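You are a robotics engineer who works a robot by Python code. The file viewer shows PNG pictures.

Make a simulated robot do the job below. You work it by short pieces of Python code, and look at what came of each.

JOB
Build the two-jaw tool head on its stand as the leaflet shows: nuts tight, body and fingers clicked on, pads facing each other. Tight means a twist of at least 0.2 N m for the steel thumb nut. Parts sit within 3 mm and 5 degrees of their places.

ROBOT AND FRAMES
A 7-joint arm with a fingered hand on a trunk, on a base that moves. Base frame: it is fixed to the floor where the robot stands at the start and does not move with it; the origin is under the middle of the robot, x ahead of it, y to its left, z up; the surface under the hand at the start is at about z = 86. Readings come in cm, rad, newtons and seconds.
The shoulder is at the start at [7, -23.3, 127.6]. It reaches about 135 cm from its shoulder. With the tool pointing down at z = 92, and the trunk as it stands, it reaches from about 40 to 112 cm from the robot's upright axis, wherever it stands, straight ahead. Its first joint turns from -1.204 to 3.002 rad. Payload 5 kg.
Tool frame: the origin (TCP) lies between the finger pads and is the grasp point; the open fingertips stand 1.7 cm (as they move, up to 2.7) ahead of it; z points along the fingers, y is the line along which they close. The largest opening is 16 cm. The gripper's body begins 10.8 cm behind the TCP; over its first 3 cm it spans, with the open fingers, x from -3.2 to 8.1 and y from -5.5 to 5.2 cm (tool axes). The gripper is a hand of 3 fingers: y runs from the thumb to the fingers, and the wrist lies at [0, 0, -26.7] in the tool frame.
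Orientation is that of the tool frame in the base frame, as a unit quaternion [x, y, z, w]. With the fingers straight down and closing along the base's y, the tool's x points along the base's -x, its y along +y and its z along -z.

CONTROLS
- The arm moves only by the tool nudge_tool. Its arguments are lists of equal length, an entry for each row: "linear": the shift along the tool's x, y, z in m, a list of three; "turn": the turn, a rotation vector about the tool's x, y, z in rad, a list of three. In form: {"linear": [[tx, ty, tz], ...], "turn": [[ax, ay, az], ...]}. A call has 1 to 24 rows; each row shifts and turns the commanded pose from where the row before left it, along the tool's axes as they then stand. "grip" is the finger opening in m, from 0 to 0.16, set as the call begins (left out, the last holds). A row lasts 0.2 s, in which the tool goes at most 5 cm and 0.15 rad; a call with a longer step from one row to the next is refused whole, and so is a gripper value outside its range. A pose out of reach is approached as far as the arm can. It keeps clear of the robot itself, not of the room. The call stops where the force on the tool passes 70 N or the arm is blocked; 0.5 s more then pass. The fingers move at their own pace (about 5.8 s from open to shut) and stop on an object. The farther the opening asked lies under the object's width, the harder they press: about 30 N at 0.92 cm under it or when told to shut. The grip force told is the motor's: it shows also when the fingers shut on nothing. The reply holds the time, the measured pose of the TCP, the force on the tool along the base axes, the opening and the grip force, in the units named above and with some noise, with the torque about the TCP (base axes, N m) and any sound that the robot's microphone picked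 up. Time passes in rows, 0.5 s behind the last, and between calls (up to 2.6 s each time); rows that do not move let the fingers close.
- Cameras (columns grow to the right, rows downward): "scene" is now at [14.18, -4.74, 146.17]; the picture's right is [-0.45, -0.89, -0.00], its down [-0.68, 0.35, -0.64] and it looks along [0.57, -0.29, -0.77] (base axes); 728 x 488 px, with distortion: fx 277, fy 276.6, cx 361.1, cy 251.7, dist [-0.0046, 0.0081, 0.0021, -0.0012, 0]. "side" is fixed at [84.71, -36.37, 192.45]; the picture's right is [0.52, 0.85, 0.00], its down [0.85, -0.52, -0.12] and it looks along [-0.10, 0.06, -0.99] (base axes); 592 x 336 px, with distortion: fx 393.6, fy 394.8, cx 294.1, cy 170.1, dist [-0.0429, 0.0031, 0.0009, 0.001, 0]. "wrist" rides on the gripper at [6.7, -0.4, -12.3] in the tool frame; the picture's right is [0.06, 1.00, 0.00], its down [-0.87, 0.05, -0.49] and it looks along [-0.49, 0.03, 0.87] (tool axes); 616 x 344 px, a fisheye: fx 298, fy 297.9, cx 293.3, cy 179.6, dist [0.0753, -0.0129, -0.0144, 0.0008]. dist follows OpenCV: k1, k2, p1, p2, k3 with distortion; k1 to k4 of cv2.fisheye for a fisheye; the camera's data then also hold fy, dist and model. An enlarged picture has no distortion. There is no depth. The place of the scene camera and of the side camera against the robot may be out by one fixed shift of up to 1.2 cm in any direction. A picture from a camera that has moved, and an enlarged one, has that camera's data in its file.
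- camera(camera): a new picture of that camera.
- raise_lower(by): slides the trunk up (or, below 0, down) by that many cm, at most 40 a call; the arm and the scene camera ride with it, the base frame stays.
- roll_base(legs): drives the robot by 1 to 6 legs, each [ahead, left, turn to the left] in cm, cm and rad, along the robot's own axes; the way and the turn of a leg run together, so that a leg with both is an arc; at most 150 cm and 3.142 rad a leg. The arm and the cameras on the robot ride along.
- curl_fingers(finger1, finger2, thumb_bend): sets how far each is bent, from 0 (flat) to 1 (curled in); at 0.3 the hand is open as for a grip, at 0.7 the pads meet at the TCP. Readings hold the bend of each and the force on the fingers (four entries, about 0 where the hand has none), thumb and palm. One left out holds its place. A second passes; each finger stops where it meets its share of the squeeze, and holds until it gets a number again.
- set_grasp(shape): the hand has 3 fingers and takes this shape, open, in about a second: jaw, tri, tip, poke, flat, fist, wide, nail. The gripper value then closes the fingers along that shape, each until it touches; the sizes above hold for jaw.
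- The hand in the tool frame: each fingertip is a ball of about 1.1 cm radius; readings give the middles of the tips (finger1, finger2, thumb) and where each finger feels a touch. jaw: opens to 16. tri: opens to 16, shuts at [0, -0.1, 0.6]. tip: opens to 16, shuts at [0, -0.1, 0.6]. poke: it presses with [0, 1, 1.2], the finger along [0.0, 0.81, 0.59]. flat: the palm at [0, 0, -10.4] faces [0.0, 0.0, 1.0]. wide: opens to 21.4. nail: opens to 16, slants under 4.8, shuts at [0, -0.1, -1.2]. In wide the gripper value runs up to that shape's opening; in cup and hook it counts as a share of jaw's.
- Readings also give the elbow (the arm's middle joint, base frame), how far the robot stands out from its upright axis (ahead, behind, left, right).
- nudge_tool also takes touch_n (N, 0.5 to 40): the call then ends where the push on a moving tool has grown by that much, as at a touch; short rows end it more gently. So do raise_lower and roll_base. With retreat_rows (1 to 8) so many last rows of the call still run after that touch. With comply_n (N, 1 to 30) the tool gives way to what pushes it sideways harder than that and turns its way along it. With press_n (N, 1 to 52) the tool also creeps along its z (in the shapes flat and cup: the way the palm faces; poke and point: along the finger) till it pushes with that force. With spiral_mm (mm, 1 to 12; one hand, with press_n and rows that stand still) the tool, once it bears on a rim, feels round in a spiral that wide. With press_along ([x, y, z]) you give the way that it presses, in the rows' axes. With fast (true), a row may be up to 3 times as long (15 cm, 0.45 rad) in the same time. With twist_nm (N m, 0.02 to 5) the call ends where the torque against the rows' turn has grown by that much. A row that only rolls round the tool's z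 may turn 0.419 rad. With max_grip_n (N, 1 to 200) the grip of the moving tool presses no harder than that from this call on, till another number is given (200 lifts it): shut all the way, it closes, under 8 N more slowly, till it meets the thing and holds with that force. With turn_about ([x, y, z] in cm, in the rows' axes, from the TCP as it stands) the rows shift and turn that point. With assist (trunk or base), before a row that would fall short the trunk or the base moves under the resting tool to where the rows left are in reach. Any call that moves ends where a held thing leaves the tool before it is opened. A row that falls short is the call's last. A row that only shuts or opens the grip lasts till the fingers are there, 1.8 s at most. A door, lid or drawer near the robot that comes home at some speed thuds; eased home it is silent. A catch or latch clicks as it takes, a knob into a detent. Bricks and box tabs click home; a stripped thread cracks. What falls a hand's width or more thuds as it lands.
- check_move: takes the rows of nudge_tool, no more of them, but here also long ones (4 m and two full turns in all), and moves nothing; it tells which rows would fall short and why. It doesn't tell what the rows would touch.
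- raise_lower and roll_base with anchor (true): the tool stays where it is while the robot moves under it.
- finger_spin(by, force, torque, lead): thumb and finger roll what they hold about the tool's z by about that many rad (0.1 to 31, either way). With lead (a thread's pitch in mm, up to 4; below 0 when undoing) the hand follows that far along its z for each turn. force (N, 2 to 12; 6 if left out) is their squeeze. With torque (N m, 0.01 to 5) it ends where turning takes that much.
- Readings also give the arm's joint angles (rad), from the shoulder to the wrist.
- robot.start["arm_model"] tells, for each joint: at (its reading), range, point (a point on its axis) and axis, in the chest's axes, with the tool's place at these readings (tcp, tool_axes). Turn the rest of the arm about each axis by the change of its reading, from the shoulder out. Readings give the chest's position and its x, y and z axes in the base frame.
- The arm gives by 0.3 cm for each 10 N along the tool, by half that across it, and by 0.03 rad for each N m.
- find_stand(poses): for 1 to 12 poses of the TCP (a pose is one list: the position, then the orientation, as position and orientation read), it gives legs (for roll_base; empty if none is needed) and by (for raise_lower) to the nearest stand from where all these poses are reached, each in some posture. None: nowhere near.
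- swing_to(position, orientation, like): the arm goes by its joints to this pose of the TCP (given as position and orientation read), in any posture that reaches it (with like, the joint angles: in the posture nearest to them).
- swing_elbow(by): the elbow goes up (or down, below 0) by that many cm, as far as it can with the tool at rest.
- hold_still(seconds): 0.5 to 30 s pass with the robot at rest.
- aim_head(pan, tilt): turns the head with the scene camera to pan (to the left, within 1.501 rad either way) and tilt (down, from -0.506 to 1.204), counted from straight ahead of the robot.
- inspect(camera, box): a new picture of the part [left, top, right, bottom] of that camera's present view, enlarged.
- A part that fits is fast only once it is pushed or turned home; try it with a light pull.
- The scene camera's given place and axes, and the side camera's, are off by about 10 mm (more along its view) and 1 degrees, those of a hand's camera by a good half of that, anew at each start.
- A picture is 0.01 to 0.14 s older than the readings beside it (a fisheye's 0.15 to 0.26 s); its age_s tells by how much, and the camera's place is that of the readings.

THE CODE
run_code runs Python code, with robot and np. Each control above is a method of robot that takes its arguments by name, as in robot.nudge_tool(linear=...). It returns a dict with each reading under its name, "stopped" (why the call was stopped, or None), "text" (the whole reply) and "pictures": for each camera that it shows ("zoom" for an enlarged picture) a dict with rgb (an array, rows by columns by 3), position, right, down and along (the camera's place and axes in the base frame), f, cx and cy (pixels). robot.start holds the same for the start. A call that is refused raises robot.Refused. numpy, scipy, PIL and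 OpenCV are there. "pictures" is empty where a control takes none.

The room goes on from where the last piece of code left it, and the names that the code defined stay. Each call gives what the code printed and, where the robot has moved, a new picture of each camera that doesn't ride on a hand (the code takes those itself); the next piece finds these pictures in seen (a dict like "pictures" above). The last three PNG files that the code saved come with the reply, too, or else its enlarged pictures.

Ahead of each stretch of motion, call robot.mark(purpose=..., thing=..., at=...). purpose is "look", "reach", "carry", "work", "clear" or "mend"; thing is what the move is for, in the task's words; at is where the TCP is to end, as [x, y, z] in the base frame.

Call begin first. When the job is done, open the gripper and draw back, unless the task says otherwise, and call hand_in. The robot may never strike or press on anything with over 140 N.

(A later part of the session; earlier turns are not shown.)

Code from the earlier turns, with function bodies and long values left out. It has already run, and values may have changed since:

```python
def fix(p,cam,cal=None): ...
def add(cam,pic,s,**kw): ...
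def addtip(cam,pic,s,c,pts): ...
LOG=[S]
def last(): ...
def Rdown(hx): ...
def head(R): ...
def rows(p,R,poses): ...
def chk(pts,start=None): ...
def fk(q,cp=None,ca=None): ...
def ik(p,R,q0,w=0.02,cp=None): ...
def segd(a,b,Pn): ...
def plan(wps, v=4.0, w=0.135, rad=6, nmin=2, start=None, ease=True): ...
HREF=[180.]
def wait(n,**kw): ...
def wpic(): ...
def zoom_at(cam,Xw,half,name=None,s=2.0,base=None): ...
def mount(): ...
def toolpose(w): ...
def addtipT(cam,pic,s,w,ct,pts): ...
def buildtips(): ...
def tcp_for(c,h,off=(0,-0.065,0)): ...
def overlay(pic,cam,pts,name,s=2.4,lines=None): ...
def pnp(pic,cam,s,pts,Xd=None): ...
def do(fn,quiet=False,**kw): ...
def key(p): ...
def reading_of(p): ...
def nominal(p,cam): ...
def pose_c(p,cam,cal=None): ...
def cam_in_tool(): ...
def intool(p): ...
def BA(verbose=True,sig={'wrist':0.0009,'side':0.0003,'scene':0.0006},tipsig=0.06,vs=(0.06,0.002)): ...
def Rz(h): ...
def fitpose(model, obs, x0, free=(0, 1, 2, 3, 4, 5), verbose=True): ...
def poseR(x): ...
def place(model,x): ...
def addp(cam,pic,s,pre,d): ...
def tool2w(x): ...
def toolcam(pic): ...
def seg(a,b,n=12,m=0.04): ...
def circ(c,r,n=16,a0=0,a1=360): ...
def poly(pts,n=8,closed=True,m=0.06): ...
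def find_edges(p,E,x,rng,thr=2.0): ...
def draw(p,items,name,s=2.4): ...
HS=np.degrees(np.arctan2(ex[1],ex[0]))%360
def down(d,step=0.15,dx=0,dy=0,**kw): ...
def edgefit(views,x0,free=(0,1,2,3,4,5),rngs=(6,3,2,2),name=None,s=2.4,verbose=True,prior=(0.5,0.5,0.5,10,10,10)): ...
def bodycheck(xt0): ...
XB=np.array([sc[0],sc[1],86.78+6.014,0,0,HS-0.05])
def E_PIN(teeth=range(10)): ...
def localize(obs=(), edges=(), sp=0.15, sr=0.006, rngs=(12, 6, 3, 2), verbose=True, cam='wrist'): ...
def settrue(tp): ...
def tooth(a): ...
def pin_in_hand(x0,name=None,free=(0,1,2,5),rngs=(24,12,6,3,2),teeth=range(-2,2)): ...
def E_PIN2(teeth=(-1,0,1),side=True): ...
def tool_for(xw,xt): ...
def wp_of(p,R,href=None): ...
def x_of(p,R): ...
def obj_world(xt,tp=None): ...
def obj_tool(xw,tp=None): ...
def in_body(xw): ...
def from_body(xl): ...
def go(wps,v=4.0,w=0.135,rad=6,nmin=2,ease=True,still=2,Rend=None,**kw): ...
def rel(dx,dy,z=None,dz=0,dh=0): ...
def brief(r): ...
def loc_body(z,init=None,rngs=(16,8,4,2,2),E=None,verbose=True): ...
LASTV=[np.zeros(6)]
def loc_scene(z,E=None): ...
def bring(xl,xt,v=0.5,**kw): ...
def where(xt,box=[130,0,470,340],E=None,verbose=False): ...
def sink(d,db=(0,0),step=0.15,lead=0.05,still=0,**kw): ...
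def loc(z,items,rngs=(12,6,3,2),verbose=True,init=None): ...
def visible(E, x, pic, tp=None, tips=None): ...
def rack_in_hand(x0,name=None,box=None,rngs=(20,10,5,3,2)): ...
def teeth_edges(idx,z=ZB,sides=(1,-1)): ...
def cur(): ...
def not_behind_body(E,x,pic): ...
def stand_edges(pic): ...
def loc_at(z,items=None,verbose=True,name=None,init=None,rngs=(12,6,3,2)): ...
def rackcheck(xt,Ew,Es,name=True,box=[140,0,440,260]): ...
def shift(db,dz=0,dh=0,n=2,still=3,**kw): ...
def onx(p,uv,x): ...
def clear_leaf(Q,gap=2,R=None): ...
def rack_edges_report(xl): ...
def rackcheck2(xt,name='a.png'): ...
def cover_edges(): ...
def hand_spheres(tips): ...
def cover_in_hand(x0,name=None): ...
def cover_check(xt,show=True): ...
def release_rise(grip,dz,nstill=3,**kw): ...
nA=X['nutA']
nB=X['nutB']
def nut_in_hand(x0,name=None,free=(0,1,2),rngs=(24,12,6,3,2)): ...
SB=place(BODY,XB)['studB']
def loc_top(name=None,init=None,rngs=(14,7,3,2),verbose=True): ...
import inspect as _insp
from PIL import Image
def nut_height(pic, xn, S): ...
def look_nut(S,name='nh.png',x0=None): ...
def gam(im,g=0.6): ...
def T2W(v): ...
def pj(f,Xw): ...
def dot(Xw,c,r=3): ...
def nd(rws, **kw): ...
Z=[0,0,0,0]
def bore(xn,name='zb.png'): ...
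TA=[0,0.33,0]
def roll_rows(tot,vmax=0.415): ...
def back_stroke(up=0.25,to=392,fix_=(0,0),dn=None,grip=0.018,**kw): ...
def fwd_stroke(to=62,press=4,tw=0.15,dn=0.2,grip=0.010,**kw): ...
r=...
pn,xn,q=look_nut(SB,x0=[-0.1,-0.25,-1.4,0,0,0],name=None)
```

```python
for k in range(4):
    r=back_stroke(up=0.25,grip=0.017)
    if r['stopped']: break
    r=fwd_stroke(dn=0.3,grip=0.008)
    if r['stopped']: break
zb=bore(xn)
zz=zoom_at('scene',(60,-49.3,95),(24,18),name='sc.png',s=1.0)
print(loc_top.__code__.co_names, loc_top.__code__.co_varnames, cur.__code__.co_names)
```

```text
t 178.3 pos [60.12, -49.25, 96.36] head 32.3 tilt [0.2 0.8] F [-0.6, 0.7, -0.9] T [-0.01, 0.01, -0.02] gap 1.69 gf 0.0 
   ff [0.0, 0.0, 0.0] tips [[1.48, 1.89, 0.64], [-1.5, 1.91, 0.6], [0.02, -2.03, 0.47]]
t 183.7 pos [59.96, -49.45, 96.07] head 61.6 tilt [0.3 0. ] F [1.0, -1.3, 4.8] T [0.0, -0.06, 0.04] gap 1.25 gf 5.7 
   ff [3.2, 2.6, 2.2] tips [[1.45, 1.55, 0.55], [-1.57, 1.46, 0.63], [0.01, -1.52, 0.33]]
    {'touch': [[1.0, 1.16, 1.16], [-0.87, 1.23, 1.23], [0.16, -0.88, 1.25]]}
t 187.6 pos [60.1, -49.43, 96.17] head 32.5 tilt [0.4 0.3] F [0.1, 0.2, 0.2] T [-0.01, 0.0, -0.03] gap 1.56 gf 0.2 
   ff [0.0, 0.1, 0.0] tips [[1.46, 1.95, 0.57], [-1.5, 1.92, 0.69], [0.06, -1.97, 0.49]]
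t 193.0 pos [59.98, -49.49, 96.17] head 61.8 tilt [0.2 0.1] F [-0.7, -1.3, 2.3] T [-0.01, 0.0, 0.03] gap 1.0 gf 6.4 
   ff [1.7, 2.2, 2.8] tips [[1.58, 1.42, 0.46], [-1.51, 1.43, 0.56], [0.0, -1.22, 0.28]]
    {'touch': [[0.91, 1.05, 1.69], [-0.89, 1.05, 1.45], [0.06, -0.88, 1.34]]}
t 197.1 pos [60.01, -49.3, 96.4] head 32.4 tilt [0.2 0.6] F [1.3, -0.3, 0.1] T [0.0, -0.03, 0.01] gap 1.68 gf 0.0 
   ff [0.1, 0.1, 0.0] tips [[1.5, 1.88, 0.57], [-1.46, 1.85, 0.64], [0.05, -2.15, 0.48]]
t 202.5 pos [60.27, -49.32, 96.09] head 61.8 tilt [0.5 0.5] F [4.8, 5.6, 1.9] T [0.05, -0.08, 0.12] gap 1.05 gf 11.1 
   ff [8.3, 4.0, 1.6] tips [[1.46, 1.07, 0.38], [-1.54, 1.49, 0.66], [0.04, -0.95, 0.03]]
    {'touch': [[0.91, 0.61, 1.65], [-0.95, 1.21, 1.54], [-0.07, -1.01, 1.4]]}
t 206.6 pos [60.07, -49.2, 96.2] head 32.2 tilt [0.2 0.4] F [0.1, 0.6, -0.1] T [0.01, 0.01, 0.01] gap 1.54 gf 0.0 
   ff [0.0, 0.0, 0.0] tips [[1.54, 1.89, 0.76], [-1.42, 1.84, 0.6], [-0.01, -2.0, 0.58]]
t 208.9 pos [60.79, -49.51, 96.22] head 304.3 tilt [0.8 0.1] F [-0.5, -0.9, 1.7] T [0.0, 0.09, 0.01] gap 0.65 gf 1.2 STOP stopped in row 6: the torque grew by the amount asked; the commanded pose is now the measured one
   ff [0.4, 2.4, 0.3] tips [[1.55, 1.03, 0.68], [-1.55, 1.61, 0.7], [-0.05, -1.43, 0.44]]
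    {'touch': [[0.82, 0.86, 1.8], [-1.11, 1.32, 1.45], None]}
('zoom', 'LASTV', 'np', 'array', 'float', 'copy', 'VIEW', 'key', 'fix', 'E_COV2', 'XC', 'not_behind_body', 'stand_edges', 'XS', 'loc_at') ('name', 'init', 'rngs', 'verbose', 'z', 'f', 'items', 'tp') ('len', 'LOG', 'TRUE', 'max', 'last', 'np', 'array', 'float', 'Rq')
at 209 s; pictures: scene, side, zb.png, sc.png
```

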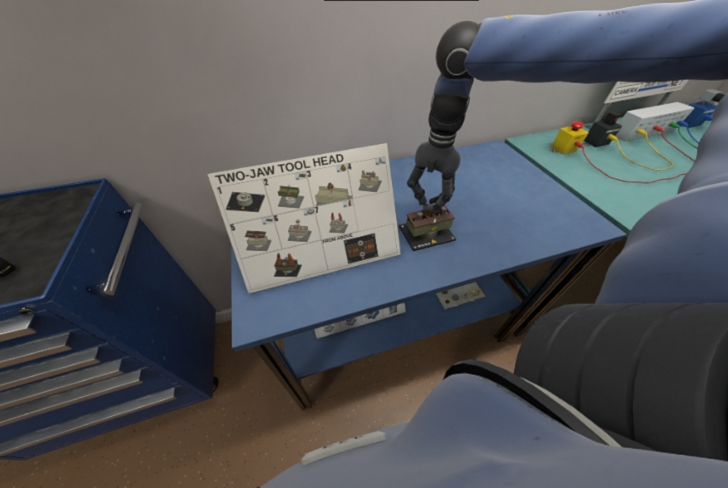

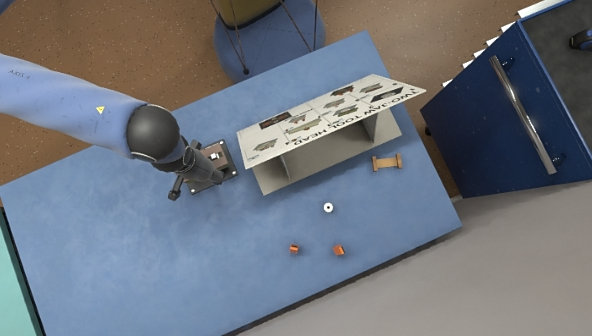

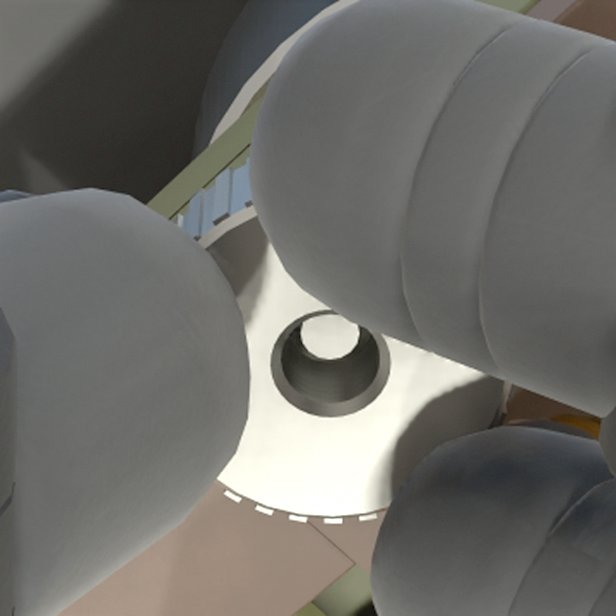

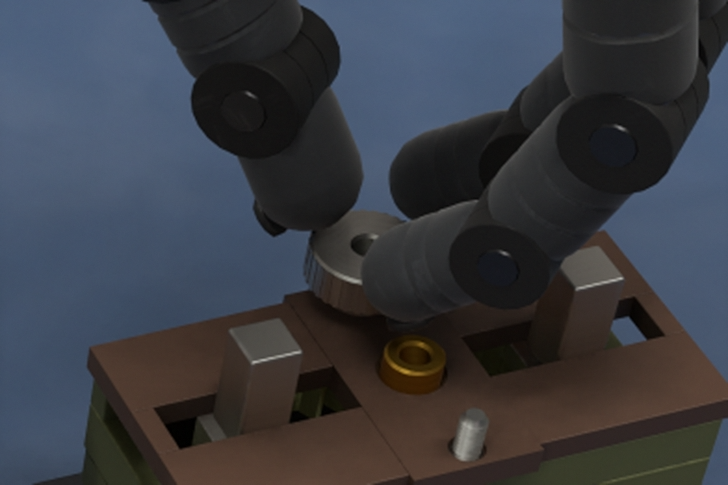

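```python
print(LASTV if not isinstance(LASTV,dict) else {k:v for k,v in LASTV.items()})
loc_top('lt.png',init=np.array([0.15,-0.1,0,0,-0.2,0.]))
pn,xn=nut_in_hand(np.array([-0.55,-0.3,-1.7,0,0,0]),None)
print(in_body(np.r_[cur()[0],0,0,0])[:3], nut_height(pn,xn,SB))
def tip_pts(yf,yt,af=49,at=30):
    P_=[]
    for (x0,y0,z0,sg,a,rad) in ((1.5,yf,0.57,1,af,1.05),(-1.5,yf,0.57,1,af,1.05),(0,yt,0.42,-1,at,1.15)):
        ax=np.array([0,sg*np.sin(np.radians(a)),-np.cos(np.radians(a))]); bk=np.array([0,sg*np.cos(np.radians(a)),np.sin(np.radians(a))])
        c=np.array([x0,y0,z0])
        for t in np.arange(0,2.6,0.25): P_.append(np.r_[c+t*ax,rad+(0.15 if t>1.7 else 0)])
        for t in (-0.85,-0.4,0,0.5):
            for dx in (-0.65,0,0.65): P_.append(np.r_[c+t*ax+bk*(rad-0.15)+[dx,0,0],0.08])
    return np.array(P_)
def clr_top(sy,h,zt,yf,yt,ny=0.25,other=False):
    Pt=tip_pts(yf,yt); a=np.radians(h-HS)
    ex=np.array([np.cos(a),np.sin(a)]); ey=np.array([np.sin(a),-np.cos(a)])
    xy=np.array([0,sy])+Pt[:,[0]]*ex+(Pt[:,[1]]-ny)*ey; z=zt-Pt[:,2]; R=Pt[:,3]
    def cyl(c,r,top): return (np.hypot(np.maximum(np.linalg.norm(xy-c,axis=1)-r,0),np.maximum(z-top,0))-R).min()
    def box(cx): return (np.linalg.norm(np.c_[np.maximum(np.abs(xy-[cx,0])-0.56,0),np.maximum(z-2.47,0)],axis=1)-R).min()
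    o=[cyl(np.array([0,0]),0.66,1.1),box(3.69),box(-3.69)]
    if other: o.append(cyl(np.array([0,-sy]),1.33,1.97))
    return np.round(o,2)
for h in range(60,400,10):
    print(h,clr_top(2.55,h,2.45,1.65,-1.85),clr_top(2.55,h,2.45,2.15,-2.3))
```

```text
[array([ 0.126,  0.24 , -0.124,  0.021, -0.003,  0.02 ])]
view [ 2.888 -0.417 -0.522] [ 0.506 -1.841 -0.187] sd [0.097 0.066 0.063 0.15  0.385 0.121] inl 33 / 45
true tcp [ 64.099 -49.804  95.624] head 304.10 tilt [2.664 0.584]
pose [-0.484 -0.343 -1.607  0.     0.     0.   ] sd [0.01  0.002 0.018] inl 38 / 53
[-0.353  6.123  2.83 ] (array([-1.775,  4.404, -2.408]), np.float64(1.2533855874237303))
60 [-0.16  1.93  0.98] [-0.17  2.3   0.84]
70 [-0.22  2.29  1.43] [-0.22  2.51  1.36]
80 [-0.22  2.05  1.9 ] [-0.22  2.07  1.88]
90 [-0.22  1.62  2.27] [-0.22  1.58  2.33]
100 [-0.2   1.16  2.08] [-0.21  1.04  2.47]
110 [-0.08  0.74  1.72] [-0.06  0.56  2.05]
120 [0.15 0.39 1.38] [0.22 0.17 1.63]
130 [0.43 0.11 1.06] [ 0.54 -0.19  1.21]
140 [0.73 0.   0.8 ] [ 0.89 -0.36  0.82]
150 [0.96 0.14 0.47] [ 1.23 -0.15  0.47]
160 [0.65 0.46 0.03] [1.06 0.27 0.05]
170 [ 0.35  0.87 -0.31] [ 0.72  0.76 -0.38]
180 [ 0.07  1.29 -0.34] [ 0.38  1.26 -0.62]
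190 [-0.15  1.71 -0.1 ] [ 0.06  1.72 -0.43]
200 [-0.26  2.09  0.2 ] [-0.19  2.16 -0.1 ]
210 [-0.27  2.26  0.34] [-0.27  2.58  0.09]
220 [-0.27  1.9  -0.1 ] [-0.27  2.24 -0.38]
230 [-0.26  1.55 -0.36] [-0.27  1.81 -0.62]
240 [-0.15  1.22 -0.29] [-0.27  1.4  -0.43]
250 [0.02 0.93 0.03] [-0.14  1.01 -0.06]
260 [0.22 0.61 0.43] [0.06 0.64 0.42]
270 [0.04 0.18 0.83] [-0.08  0.12  0.86]
280 [-0.07 -0.17  1.09] [-0.24 -0.3   1.24]
290 [-0.23 -0.38  1.41] [-0.27 -0.57  1.65]
300 [-0.27 -0.23  1.76] [-0.27 -0.53  2.07]
310 [-0.27  0.16  2.12] [-0.27 -0.1   2.49]
320 [-0.27  0.35  2.23] [-0.24  0.05  2.33]
330 [-0.21  0.01  1.87] [-0.05 -0.3   1.89]
340 [-0.03 -0.26  1.46] [ 0.24 -0.57  1.45]
350 [ 0.23 -0.37  1.04] [ 0.58 -0.53  0.96]
360 [ 0.53 -0.13  0.62] [ 0.93 -0.13  0.46]
370 [0.83 0.31 0.25] [1.27 0.31 0.  ]
380 [0.85 0.68 0.03] [ 1.03  0.68 -0.32]
390 [0.55 0.95 0.04] [ 0.68  1.05 -0.3 ]
at 209 s; pictures: lt.png
```

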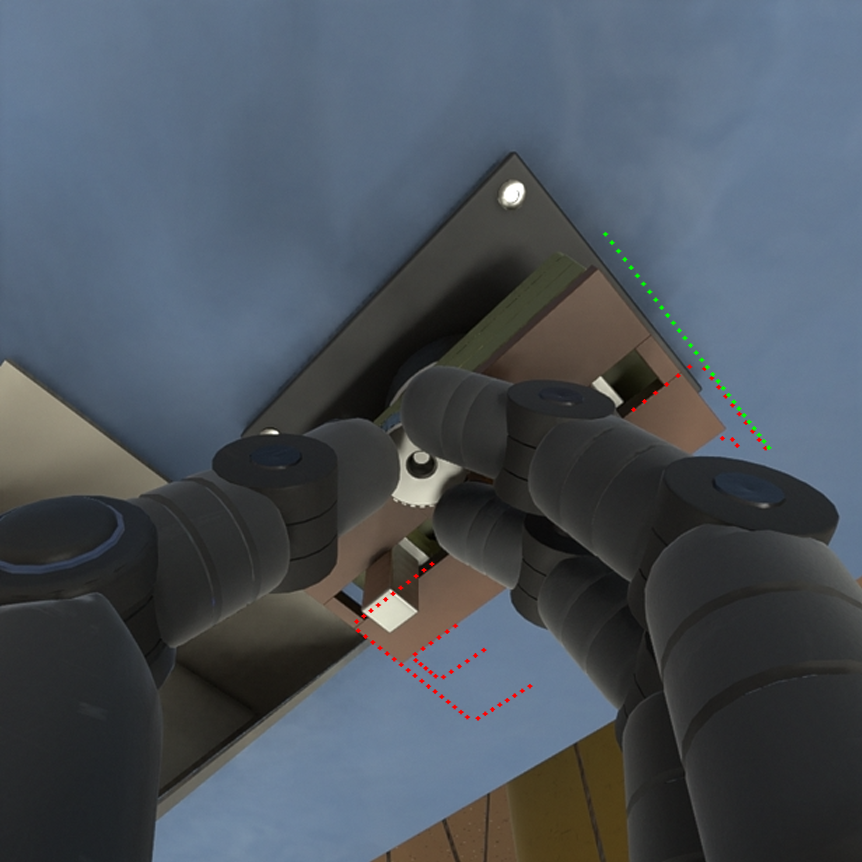

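```python
loc_top('lt.png',init=np.array([0.1,-0.1,0,0,0,0.]),rngs=(20,14,7,3,2))
print(in_body(np.r_[cur()[0],0,0,0])[:3], nut_height(pn,xn,SB))
```

```text
view [0.129 0.301 0.426] [-1.358 -0.666 -0.355] sd [0.081 0.029 0.053 0.071 0.312 0.07 ] inl 82 / 86
true tcp [ 61.097 -49.484  96.479] head 303.95 tilt [ 1.485 -1.28 ]
[-0.249  3.106  3.685] (array([-0.204,  2.734,  2.519]), np.float64(0.9679495227082302))
at 209 s; pictures: lt.png
```

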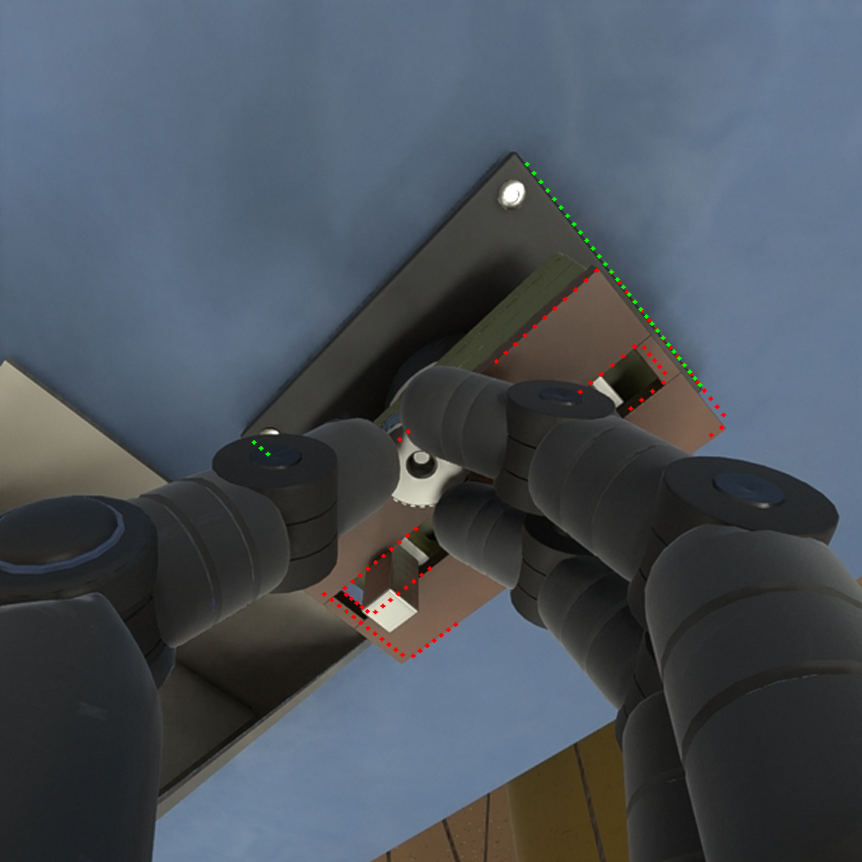

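```python
loc_top(None,init=np.array([0.15,-0.15,-0.1,0,0,0.]),rngs=(7,4,3,2))
print(in_body(np.r_[cur()[0],0,0,0])[:3], nut_height(pn,xn,SB))
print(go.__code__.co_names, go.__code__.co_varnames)
```

```text
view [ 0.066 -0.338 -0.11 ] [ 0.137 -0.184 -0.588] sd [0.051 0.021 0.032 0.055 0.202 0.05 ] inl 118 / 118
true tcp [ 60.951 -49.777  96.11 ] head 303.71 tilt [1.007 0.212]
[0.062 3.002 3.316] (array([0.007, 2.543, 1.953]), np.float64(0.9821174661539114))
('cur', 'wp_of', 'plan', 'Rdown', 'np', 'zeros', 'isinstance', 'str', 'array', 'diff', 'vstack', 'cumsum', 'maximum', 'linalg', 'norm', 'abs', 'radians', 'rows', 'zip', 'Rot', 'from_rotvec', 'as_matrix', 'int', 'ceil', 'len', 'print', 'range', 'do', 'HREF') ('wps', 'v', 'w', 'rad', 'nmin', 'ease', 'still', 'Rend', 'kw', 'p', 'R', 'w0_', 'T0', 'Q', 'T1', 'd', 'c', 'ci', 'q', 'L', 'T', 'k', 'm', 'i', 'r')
at 209 s; pictures: 609_zoom.png
```

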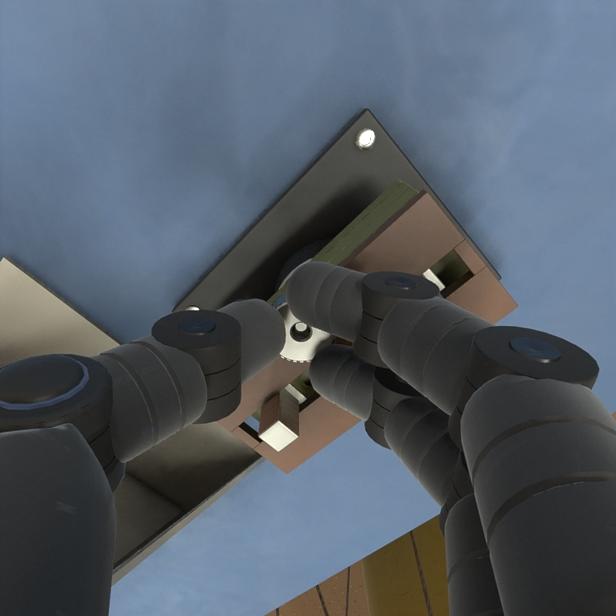

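```python
from scipy.spatial.transform import Rotation as Rot
def set_href(r):
    Rm=Rot.from_quat(r['orientation']).as_matrix(); h=np.degrees(np.arctan2(Rm[1,0],Rm[0,0]))
    hj=385-np.degrees(r['joint angles'][6]+r['joint angles'][4]+2.759+1.372)
    HREF[0]=h+360*round((hj-h)/360)
def regrip_swing(S,h,zb_,grip,ny=0.22,dn=0.3):
    p,R=cur(); h0=np.degrees(np.arctan2(R[1,0],R[0,0])); R1=Rdown(h0)
    p1=np.r_[S[:2],XB[2]+zb_]-R1@np.array([0.02,ny,0])
    lin=[(R.T@(p1-p)/100).tolist()]; tr=[Rot.from_matrix(R.T@R1).as_rotvec().tolist()]
    assert np.linalg.norm(p1-p)<1.5
    h0+=360*round((HREF[0]-h0)/360)
    for rw in roll_rows(np.radians(h0-h)): lin.append([0,0,0]); tr.append([0,0,float(rw[3])])
    lin+= [[0,0,dn/100]]+[[0,0,0]]*2; tr+=[[0,0,0]]*3
    r=do('nudge_tool',linear=lin,turn=tr,turn_about=[0,ny,0],grip=grip); set_href(r); return r
robot.mark(purpose='reach',thing='thumb nut',at=[60.3,-49.8,95.35])
r=regrip_swing(SB,157,3.6,0.025)
loc_top('lt.png',init=np.array([0.15,-0.1,-0.1,0,0,0.]),rngs=(7,4,3,2))
pn,xn=nut_in_hand(np.array([-0.1,-0.22,-1.6,0,0,0]),'nh.png')
print(in_body(np.r_[cur()[0],0,0,0])[:3], nut_height(pn,xn,SB))
```

```text
t 211.8 pos [60.3, -49.57, 96.05] head 157.4 tilt [-0.3  0.1] F [-0.25, -0.13, 0.12] T [-0.01, -0.01, 0.0] gap 2.47 gf 0.0 
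   ff [0.0, 0.0, 0.0] tips [[1.47, 2.3, 0.52], [-1.49, 2.33, 0.64], [-0.03, -2.37, 0.42]]
view [ 0.313 -0.164  0.026] [ 0.256  0.379 -0.037] sd [0.013 0.019 0.007 0.058 0.04  0.032] inl 183 / 202
true tcp [ 60.529 -49.682  96.025] head 157.37 tilt [-0.716  0.324]
pose [-0.175 -0.045 -1.54   0.     0.     0.   ] sd [0.006 0.001 0.012] inl 52 / 53
[0.026 2.571 3.231] (array([-0.011,  2.552,  2.074]), np.float64(0.9727366539451836))
at 212 s; pictures: scene, side, lt.png, nh.png
```

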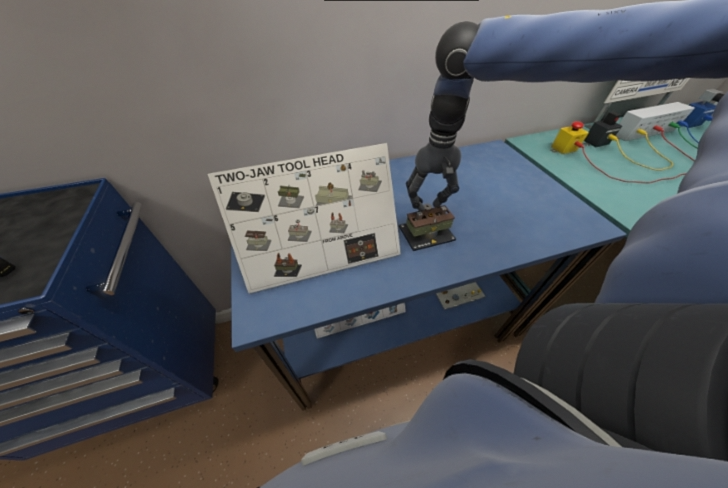

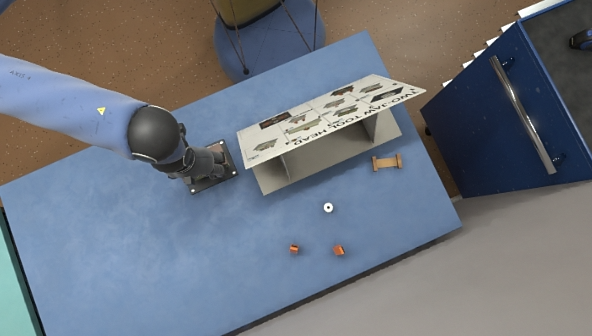

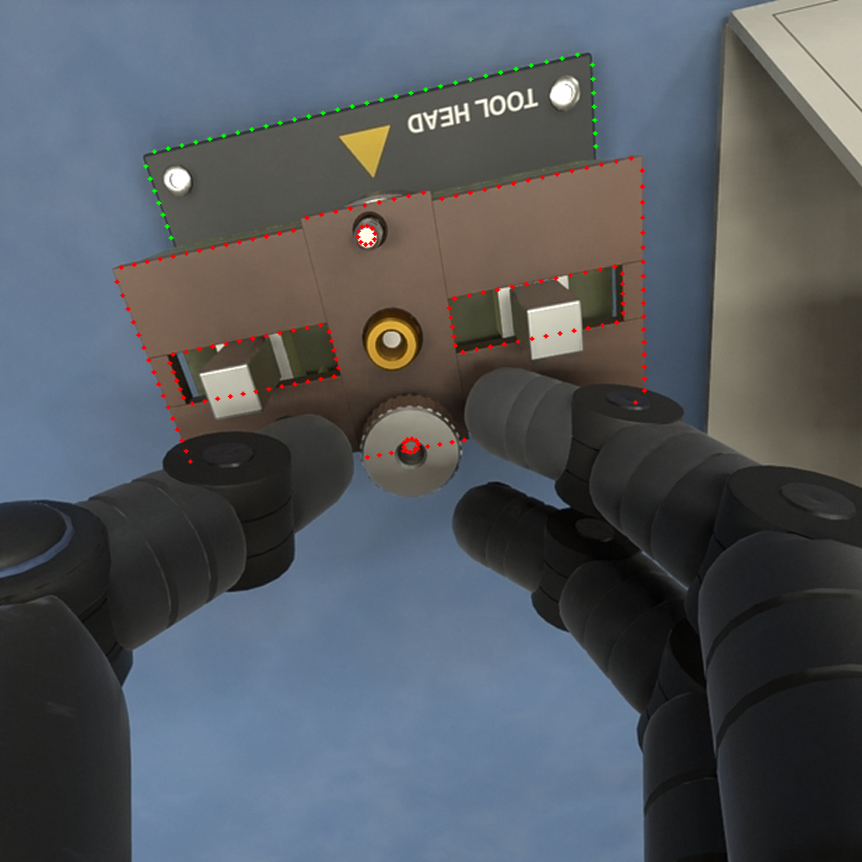

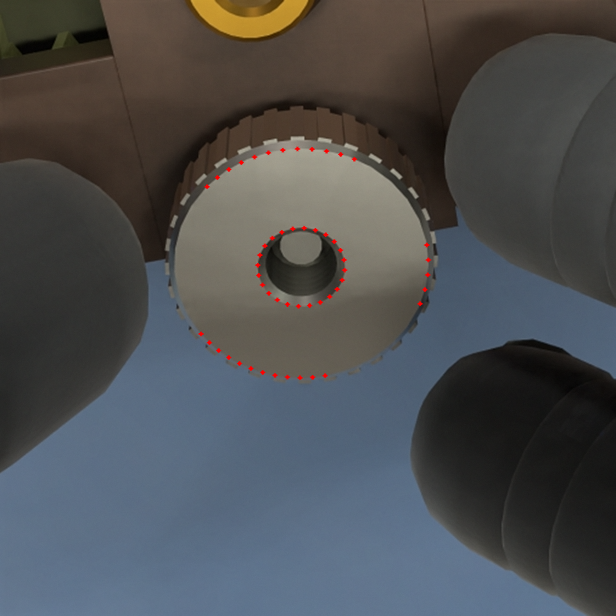

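```python
r=nd([[-0.08,-0.13,0.2,0],[0,0,0.25,0],[0,0,0.2,0],[0,0,0.15,0]],touch_n=2)
r=nd([Z]*4,grip=0.008)
loc_top(None,rngs=(7,4,3,2))
pn,xn=nut_in_hand(np.array([-0.06,-0.2,-0.75,0,0,0]),'nh.png')
print(in_body(np.r_[cur()[0],0,0,0])[:3], nut_height(pn,xn,SB))
zz=zoom_at('scene',(60,-49.3,95),(24,18),name='sc.png',s=1.0)
```

```text
t 213.1 pos [60.19, -49.82, 95.23] head 157.4 tilt [-0.3  0.1] F [0.4, -0.3, 0.7] T [0.01, 0.04, -0.01] gap 2.47 gf 0.0 
   ff [0.1, 0.0, 0.0] tips [[1.47, 2.3, 0.52], [-1.49, 2.33, 0.64], [-0.03, -2.37, 0.42]]
t 214.6 pos [60.24, -49.93, 95.24] head 157.4 tilt [-0.3  0.1] F [-0.28, -0.62, 0.01] T [0.01, 0.01, -0.06] gap 1.52 gf 23.4 
   ff [11.2, 9.7, 21.5] tips [[1.55, 1.67, 0.55], [-1.5, 1.49, 0.66], [-0.02, -1.78, 0.42]]
    {'touch': [[1.02, 1.08, 0.65], [-0.92, 1.05, 0.61], [0.04, -0.98, 0.5]]}
view [ 0.443 -0.003 -0.061] [ 0.253  0.414 -0.032] sd [0.011 0.017 0.007 0.054 0.038 0.031] inl 182 / 198
true tcp [ 60.591 -49.881  95.125] head 157.37 tilt [-0.751  0.321]
pose [-0.023 -0.207 -0.624  0.     0.     0.   ] sd [0.006 0.001 0.011] inl 53 / 53
[0.215 2.661 2.331] (array([-0.009,  2.551,  2.065]), np.float64(0.9729224564308364))
at 215 s; pictures: scene, side, nh.png, sc.png
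```

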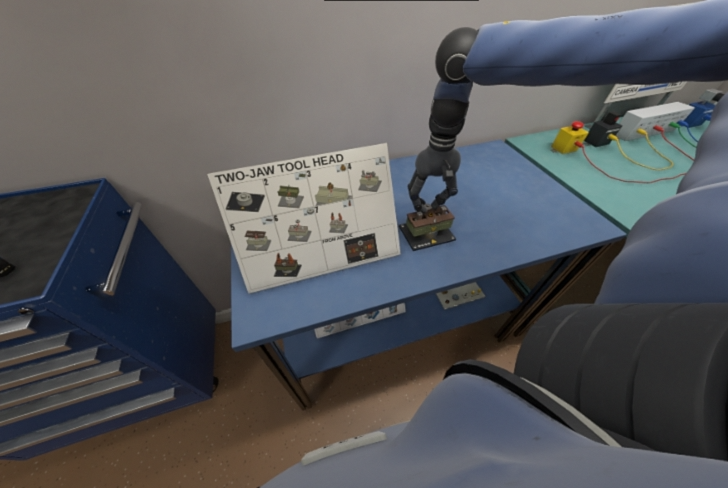

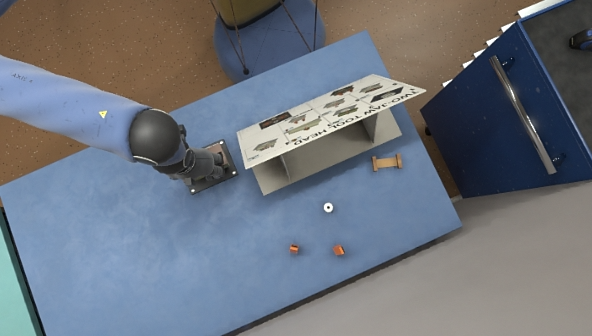

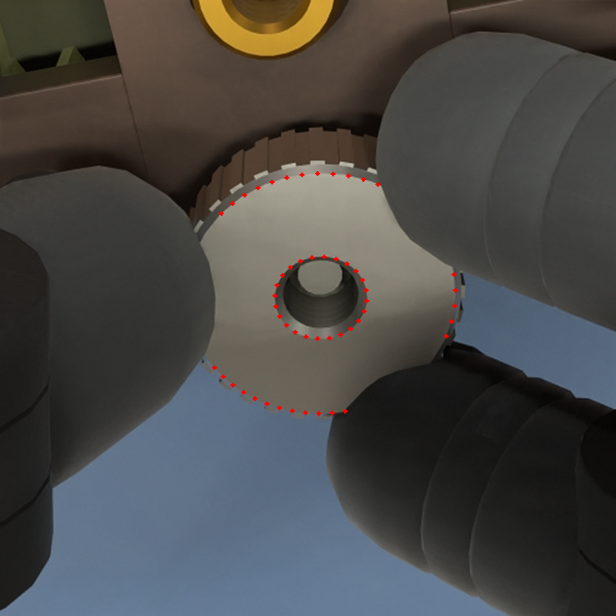

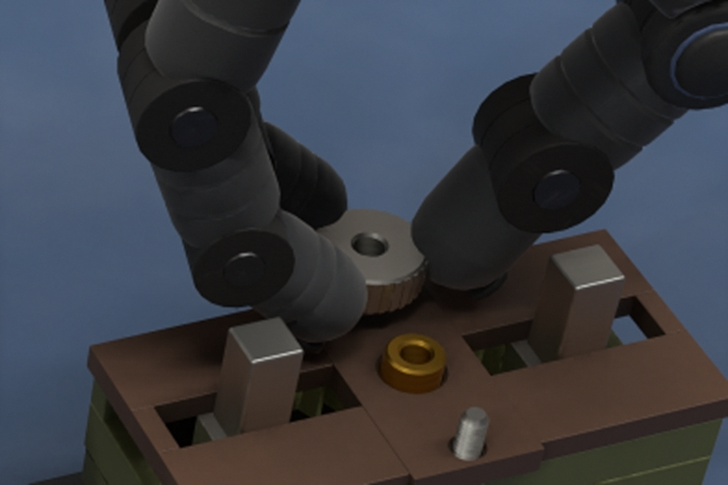

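```python
robot.mark(purpose='work',thing='thumb nut',at=[60.2,-49.9,95.25])
r=nd([[0,0,0,0.045]]*14,turn_about=[0.02,0.22,0],twist_nm=0.33)
print(r['text'])
zz=zoom_at('scene',(60,-49.3,95),(24,18),name='sc.png',s=1.0)
pn,xn=nut_in_hand(np.array([-0.03,-0.2,-0.63,0,0,0]),'nh.png')
```

```text
t 220.4 pos [60.12, -49.64, 95.07] head 124.5 tilt [-0.3 -0.1] F [-2.1, -1.0, -1.6] T [-0.05, 0.05, 0.3] gap 1.47 gf 22.9 STOP stopped in row 14: the torque grew by the amount asked; the commanded pose is now the measured one
   ff [18.5, 10.4, 23.2] tips [[1.51, 1.54, 0.54], [-1.5, 1.49, 0.66], [0.0, -1.89, 0.4]]
    {'touch': [[0.94, 1.08, 0.46], [-0.92, 1.08, 0.66], [0.11, -1.0, 0.49]]}
time: 220.4
position: [60.12, -49.64, 95.07]
orientation: [0.466, 0.885, -0.002, -0.002]
wrist_force: [-2.1, -1.0, -1.6]
torque: [-0.05, 0.05, 0.3]
finger_gap: 1.47
gripper_force: 22.9
shape: tip
bend: [0.68, 0.68, 0.66]
finger forces: [18.5, 10.4, 0.0, 0.1, 23.2, 0.1]
fingertips: [[1.51, 1.54, 0.54], [-1.5, 1.49, 0.66], [0.0, -1.89, 0.4]]
touch: [[0.94, 1.08, 0.46], [-0.92, 1.08, 0.66], [0.11, -1.0, 0.49]]
joint angles: [2.129, 1.225, -2.173, 2.073, -1.431, 0.122, 1.772]
elbow: [26.45, -75.17, 137.38]
joints allow a turn about the tool's z of: [1.222, -4.712]
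trunk travel left (down, up): [-66.7, 27.3]
robot x, y, heading: [-0.19, 0.05, 0.0]
stands out: [67.3, 28.0, 28.0, 85.4]
chest position: [0.29, -0.81, 127.5]
chest axes: [[1.0, 0.0, -0.003], [0.0, 1.0, 0.0059], [0.003, -0.0059, 1.0]]
head pan, tilt: [-0.469, 0.867]
stopped in row 14: the torque grew by the amount asked; the commanded pose is now the measured one
pose [ 0.239 -0.144 -0.083  0.     0.     0.   ] sd [0.007 0.002 0.014] inl 29 / 53
at 220 s; pictures: scene, side, sc.png, nh.png
```

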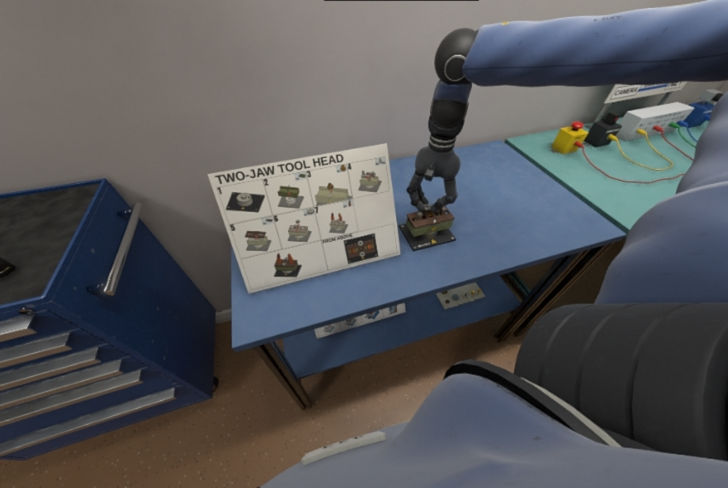

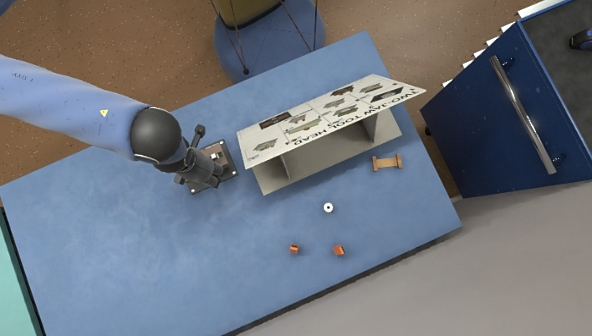

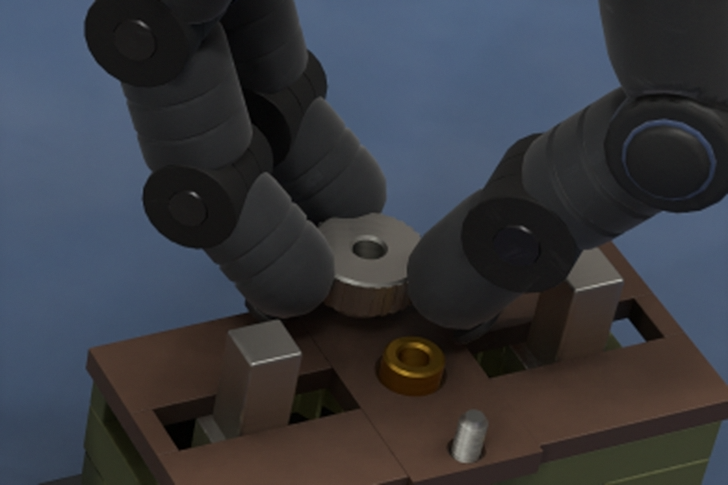

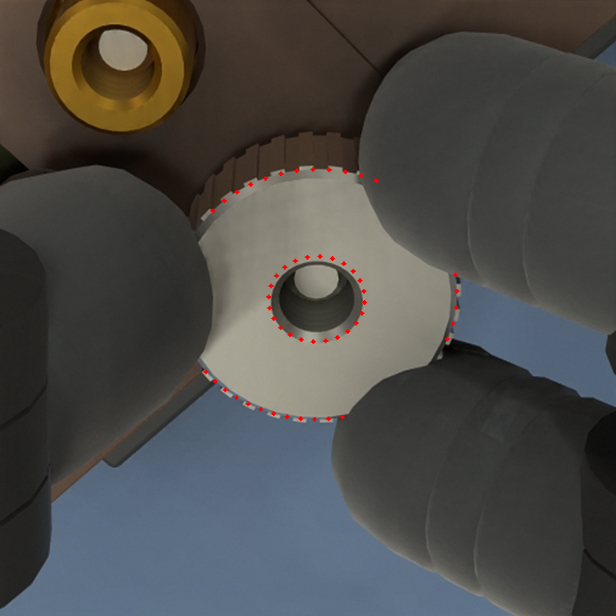

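```python
loc_top(None,init=np.array([0.3,-0.1,-0.05,0,0,0.]),rngs=(7,4,3,2))
print(in_body(np.r_[cur()[0],0,0,0])[:3])
for L in LOG:
    if 134<L.get('time',0)<150:
        Rm=Rot.from_quat(L['orientation']).as_matrix(); print(L['time'],L['position'],round(np.degrees(np.arctan2(Rm[1,0],Rm[0,0])),1))
print(nB, 'nA' in globals() and nA)
hB=232
tB=tcp_for(nB,hB,(0,0.24,0)); print(tB)
p0=cur()[0]
wps=[(p0[0],p0[1],98.6,126),(67,-53.5,98.6,150),(80,-47,98.6,185),(tB[0],tB[1]-1,94.5,228),(tB[0],tB[1],90.3,hB)]
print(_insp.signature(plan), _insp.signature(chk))
Q=plan([(p0[0],p0[1],96.5,HREF[0])]+wps)
print(np.c_[Q,clear_leaf(Q,3.2)])
print(chk(wps))
for zt in (3.0,3.15,3.4):
    print(zt,np.min([clr_top(-2.55,h,zt,2.0,-2.15,ny=0.3,other=True) for h in range(0,360,5)],axis=0),np.min([clr_top(-2.55,h,zt,1.55,-1.7,ny=0.3,other=True) for h in range(0,360,5)],axis=0))
for h in range(290,350,5): print(h,clr_top(-2.55,h,2.4,1.6,-1.85,other=True),clr_top(-2.55,h,2.4,2.15,-2.3,other=True))
```

```text
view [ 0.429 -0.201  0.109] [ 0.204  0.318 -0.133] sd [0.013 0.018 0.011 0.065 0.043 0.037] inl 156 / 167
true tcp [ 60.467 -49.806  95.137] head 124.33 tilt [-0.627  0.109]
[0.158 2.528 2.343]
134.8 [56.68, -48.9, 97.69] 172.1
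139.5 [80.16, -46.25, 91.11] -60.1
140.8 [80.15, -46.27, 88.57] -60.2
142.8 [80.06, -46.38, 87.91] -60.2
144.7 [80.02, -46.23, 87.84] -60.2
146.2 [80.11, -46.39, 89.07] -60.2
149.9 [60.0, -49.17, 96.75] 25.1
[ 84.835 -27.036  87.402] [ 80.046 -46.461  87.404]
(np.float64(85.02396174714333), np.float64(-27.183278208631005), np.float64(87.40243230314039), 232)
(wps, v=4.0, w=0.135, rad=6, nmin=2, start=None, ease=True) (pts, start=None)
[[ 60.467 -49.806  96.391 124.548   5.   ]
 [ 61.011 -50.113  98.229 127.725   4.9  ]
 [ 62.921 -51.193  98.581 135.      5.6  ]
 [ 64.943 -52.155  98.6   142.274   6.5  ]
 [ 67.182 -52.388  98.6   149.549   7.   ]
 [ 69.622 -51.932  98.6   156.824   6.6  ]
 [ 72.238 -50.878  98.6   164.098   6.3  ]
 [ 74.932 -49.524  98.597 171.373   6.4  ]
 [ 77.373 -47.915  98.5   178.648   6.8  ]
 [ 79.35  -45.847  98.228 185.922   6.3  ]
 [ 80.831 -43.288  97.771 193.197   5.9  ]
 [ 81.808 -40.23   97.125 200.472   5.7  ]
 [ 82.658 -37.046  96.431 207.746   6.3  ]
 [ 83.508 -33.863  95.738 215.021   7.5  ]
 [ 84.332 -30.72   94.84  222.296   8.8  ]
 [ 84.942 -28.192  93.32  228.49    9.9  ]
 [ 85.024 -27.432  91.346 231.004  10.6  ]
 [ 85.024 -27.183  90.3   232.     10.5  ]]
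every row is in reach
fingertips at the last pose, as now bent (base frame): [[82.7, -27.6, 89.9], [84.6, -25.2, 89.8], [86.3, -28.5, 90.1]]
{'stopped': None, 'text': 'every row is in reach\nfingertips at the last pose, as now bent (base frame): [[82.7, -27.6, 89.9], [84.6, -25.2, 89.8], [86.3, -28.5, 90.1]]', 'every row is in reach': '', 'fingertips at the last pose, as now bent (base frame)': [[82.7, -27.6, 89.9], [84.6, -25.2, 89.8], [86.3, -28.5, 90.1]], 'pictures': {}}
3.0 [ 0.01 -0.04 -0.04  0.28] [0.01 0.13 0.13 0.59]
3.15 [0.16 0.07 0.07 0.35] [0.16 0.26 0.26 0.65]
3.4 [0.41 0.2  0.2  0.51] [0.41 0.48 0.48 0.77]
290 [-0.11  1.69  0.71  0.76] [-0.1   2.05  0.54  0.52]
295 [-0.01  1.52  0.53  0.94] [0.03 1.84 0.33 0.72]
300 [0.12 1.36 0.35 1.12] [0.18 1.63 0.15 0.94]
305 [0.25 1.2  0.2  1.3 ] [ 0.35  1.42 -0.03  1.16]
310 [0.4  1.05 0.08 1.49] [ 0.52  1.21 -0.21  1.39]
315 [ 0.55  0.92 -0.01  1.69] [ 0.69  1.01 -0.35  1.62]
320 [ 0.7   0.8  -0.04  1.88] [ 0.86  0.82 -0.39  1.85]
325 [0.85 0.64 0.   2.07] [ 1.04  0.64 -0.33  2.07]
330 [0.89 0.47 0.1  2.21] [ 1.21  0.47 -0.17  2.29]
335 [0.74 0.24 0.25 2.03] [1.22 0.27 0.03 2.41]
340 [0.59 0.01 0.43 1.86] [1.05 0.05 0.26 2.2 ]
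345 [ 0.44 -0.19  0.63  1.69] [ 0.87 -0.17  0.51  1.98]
at 220 s; pictures: scene, side, 630_zoom.png
```

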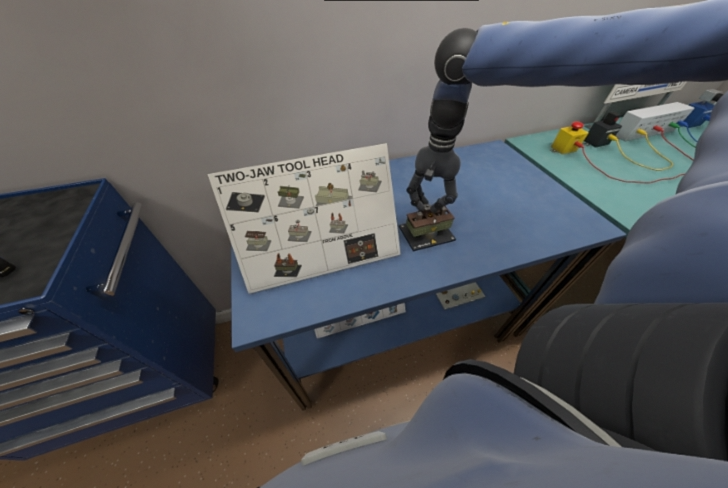

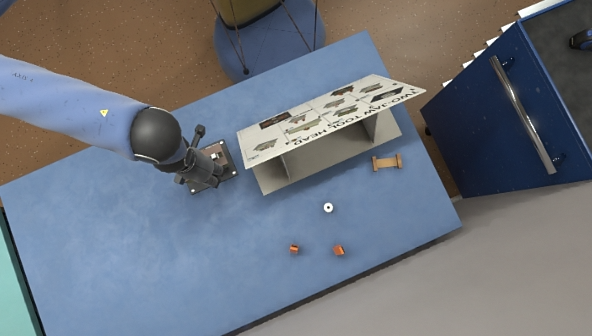

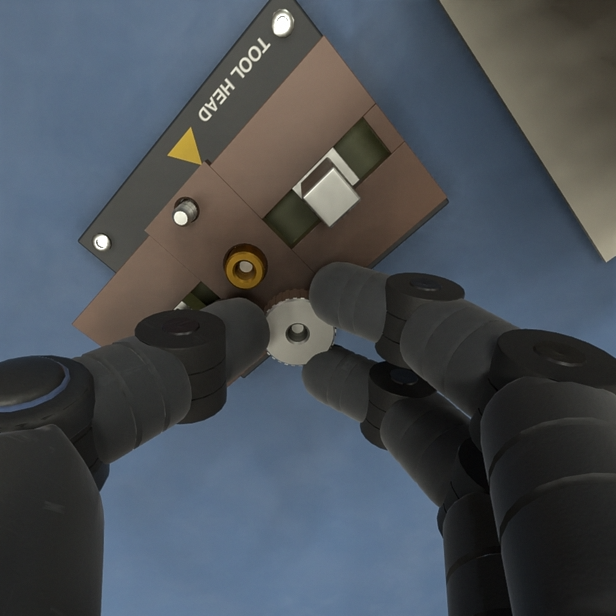

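```python
robot.mark(purpose='clear',thing='thumb nut',at=[60.1,-49.6,96.6])
r=nd([Z,Z,[0,0.05,0,0],[0,0,-0.4,0],[0,0,-1.1,0]],grip=0.0225)
if not r['stopped']:
    robot.mark(purpose='reach',thing='thumb nut',at=[float(tB[0]),float(tB[1]),87.9])
    r=go(wps,grip=0.032,still=3)
    pn,xn=nut_in_hand(np.array([0,-0.24,-2.9,0,0,0]),'nh.png')
    print(obj_world(xn))
```

```text
t 222.6 pos [60.22, -49.72, 96.69] head 123.9 tilt [-0.4 -0. ] F [0.2, -0.2, 0.8] T [0.04, 0.0, 0.0] gap 2.19 gf 0.1 
   ff [0.0, 0.0, 0.0] tips [[1.55, 2.1, 0.65], [-1.52, 2.13, 0.58], [0.06, -2.35, 0.51]]
rows 20
t 226.8 pos [84.63, -26.96, 90.26] head 232.3 tilt [ 0.3 -0.1] F [-0.03, 0.39, -0.33] T [-0.02, 0.04, -0.01] gap 3.13 gf 0.0 
   ff [0.0, 0.1, 0.0] tips [[1.55, 2.58, 0.55], [-1.51, 2.74, 0.64], [0.01, -2.84, 0.47]]
pose [ 0.291 -0.211 -2.2    0.     0.     0.   ] sd [0.017 0.004 0.043] inl 10 / 53
[  84.644  -27.231   88.125   -0.105   -0.307 -127.689]
at 227 s; pictures: scene, side, nh.png
```

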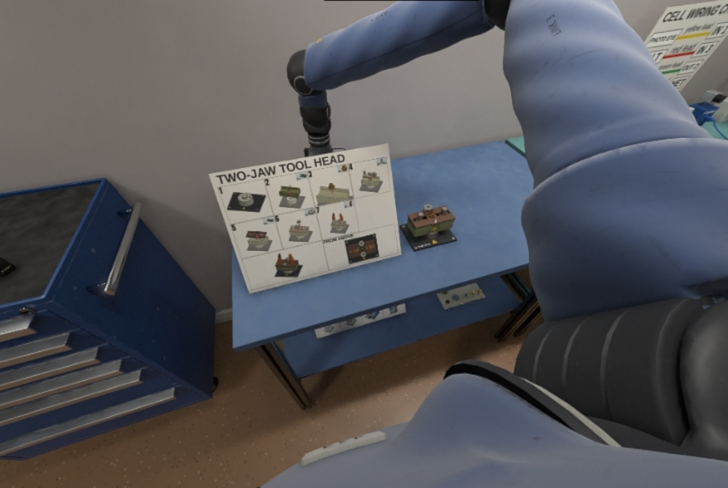

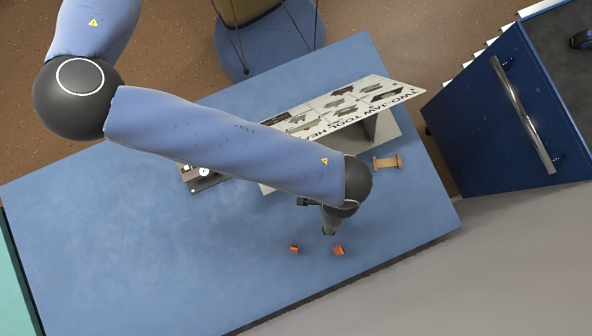

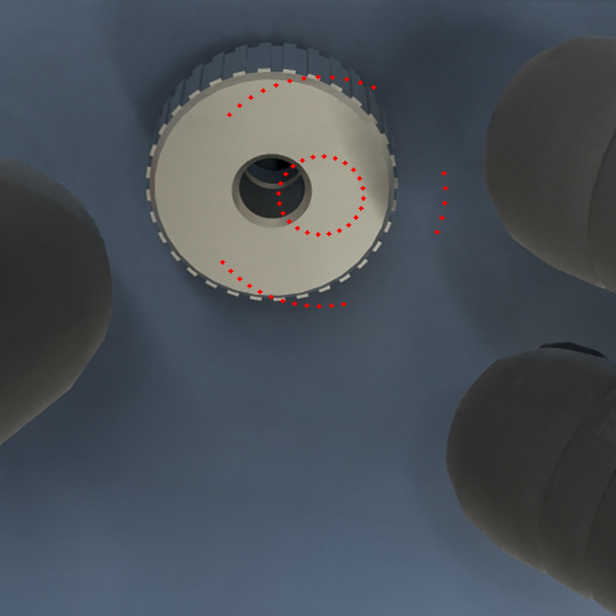

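```python
pn,xn=nut_in_hand(np.array([-0.15,0.25,-3.2,0,0,0]),'nh.png',rngs=(12,6,3,2))
def nut_tool(xn,t=0.982):
    c=np.array([6.7,0.4,12.3]); return c+t*(xn[:3]-c)
print(nut_tool(xn), obj_world(np.r_[nut_tool(xn),0,0,0]))
zz=zoom_at('scene',(58,-49.3,93),(24,18),name='sc.png',s=1.0)
```

```text
pose [-0.099  0.258 -3.141  0.     0.     0.   ] sd [0.007 0.001 0.016] inl 53 / 53
[ 0.024  0.261 -2.863] [  85.185  -27.309   87.465   -0.105   -0.307 -127.689]
at 227 s; pictures: nh.png, sc.png
```

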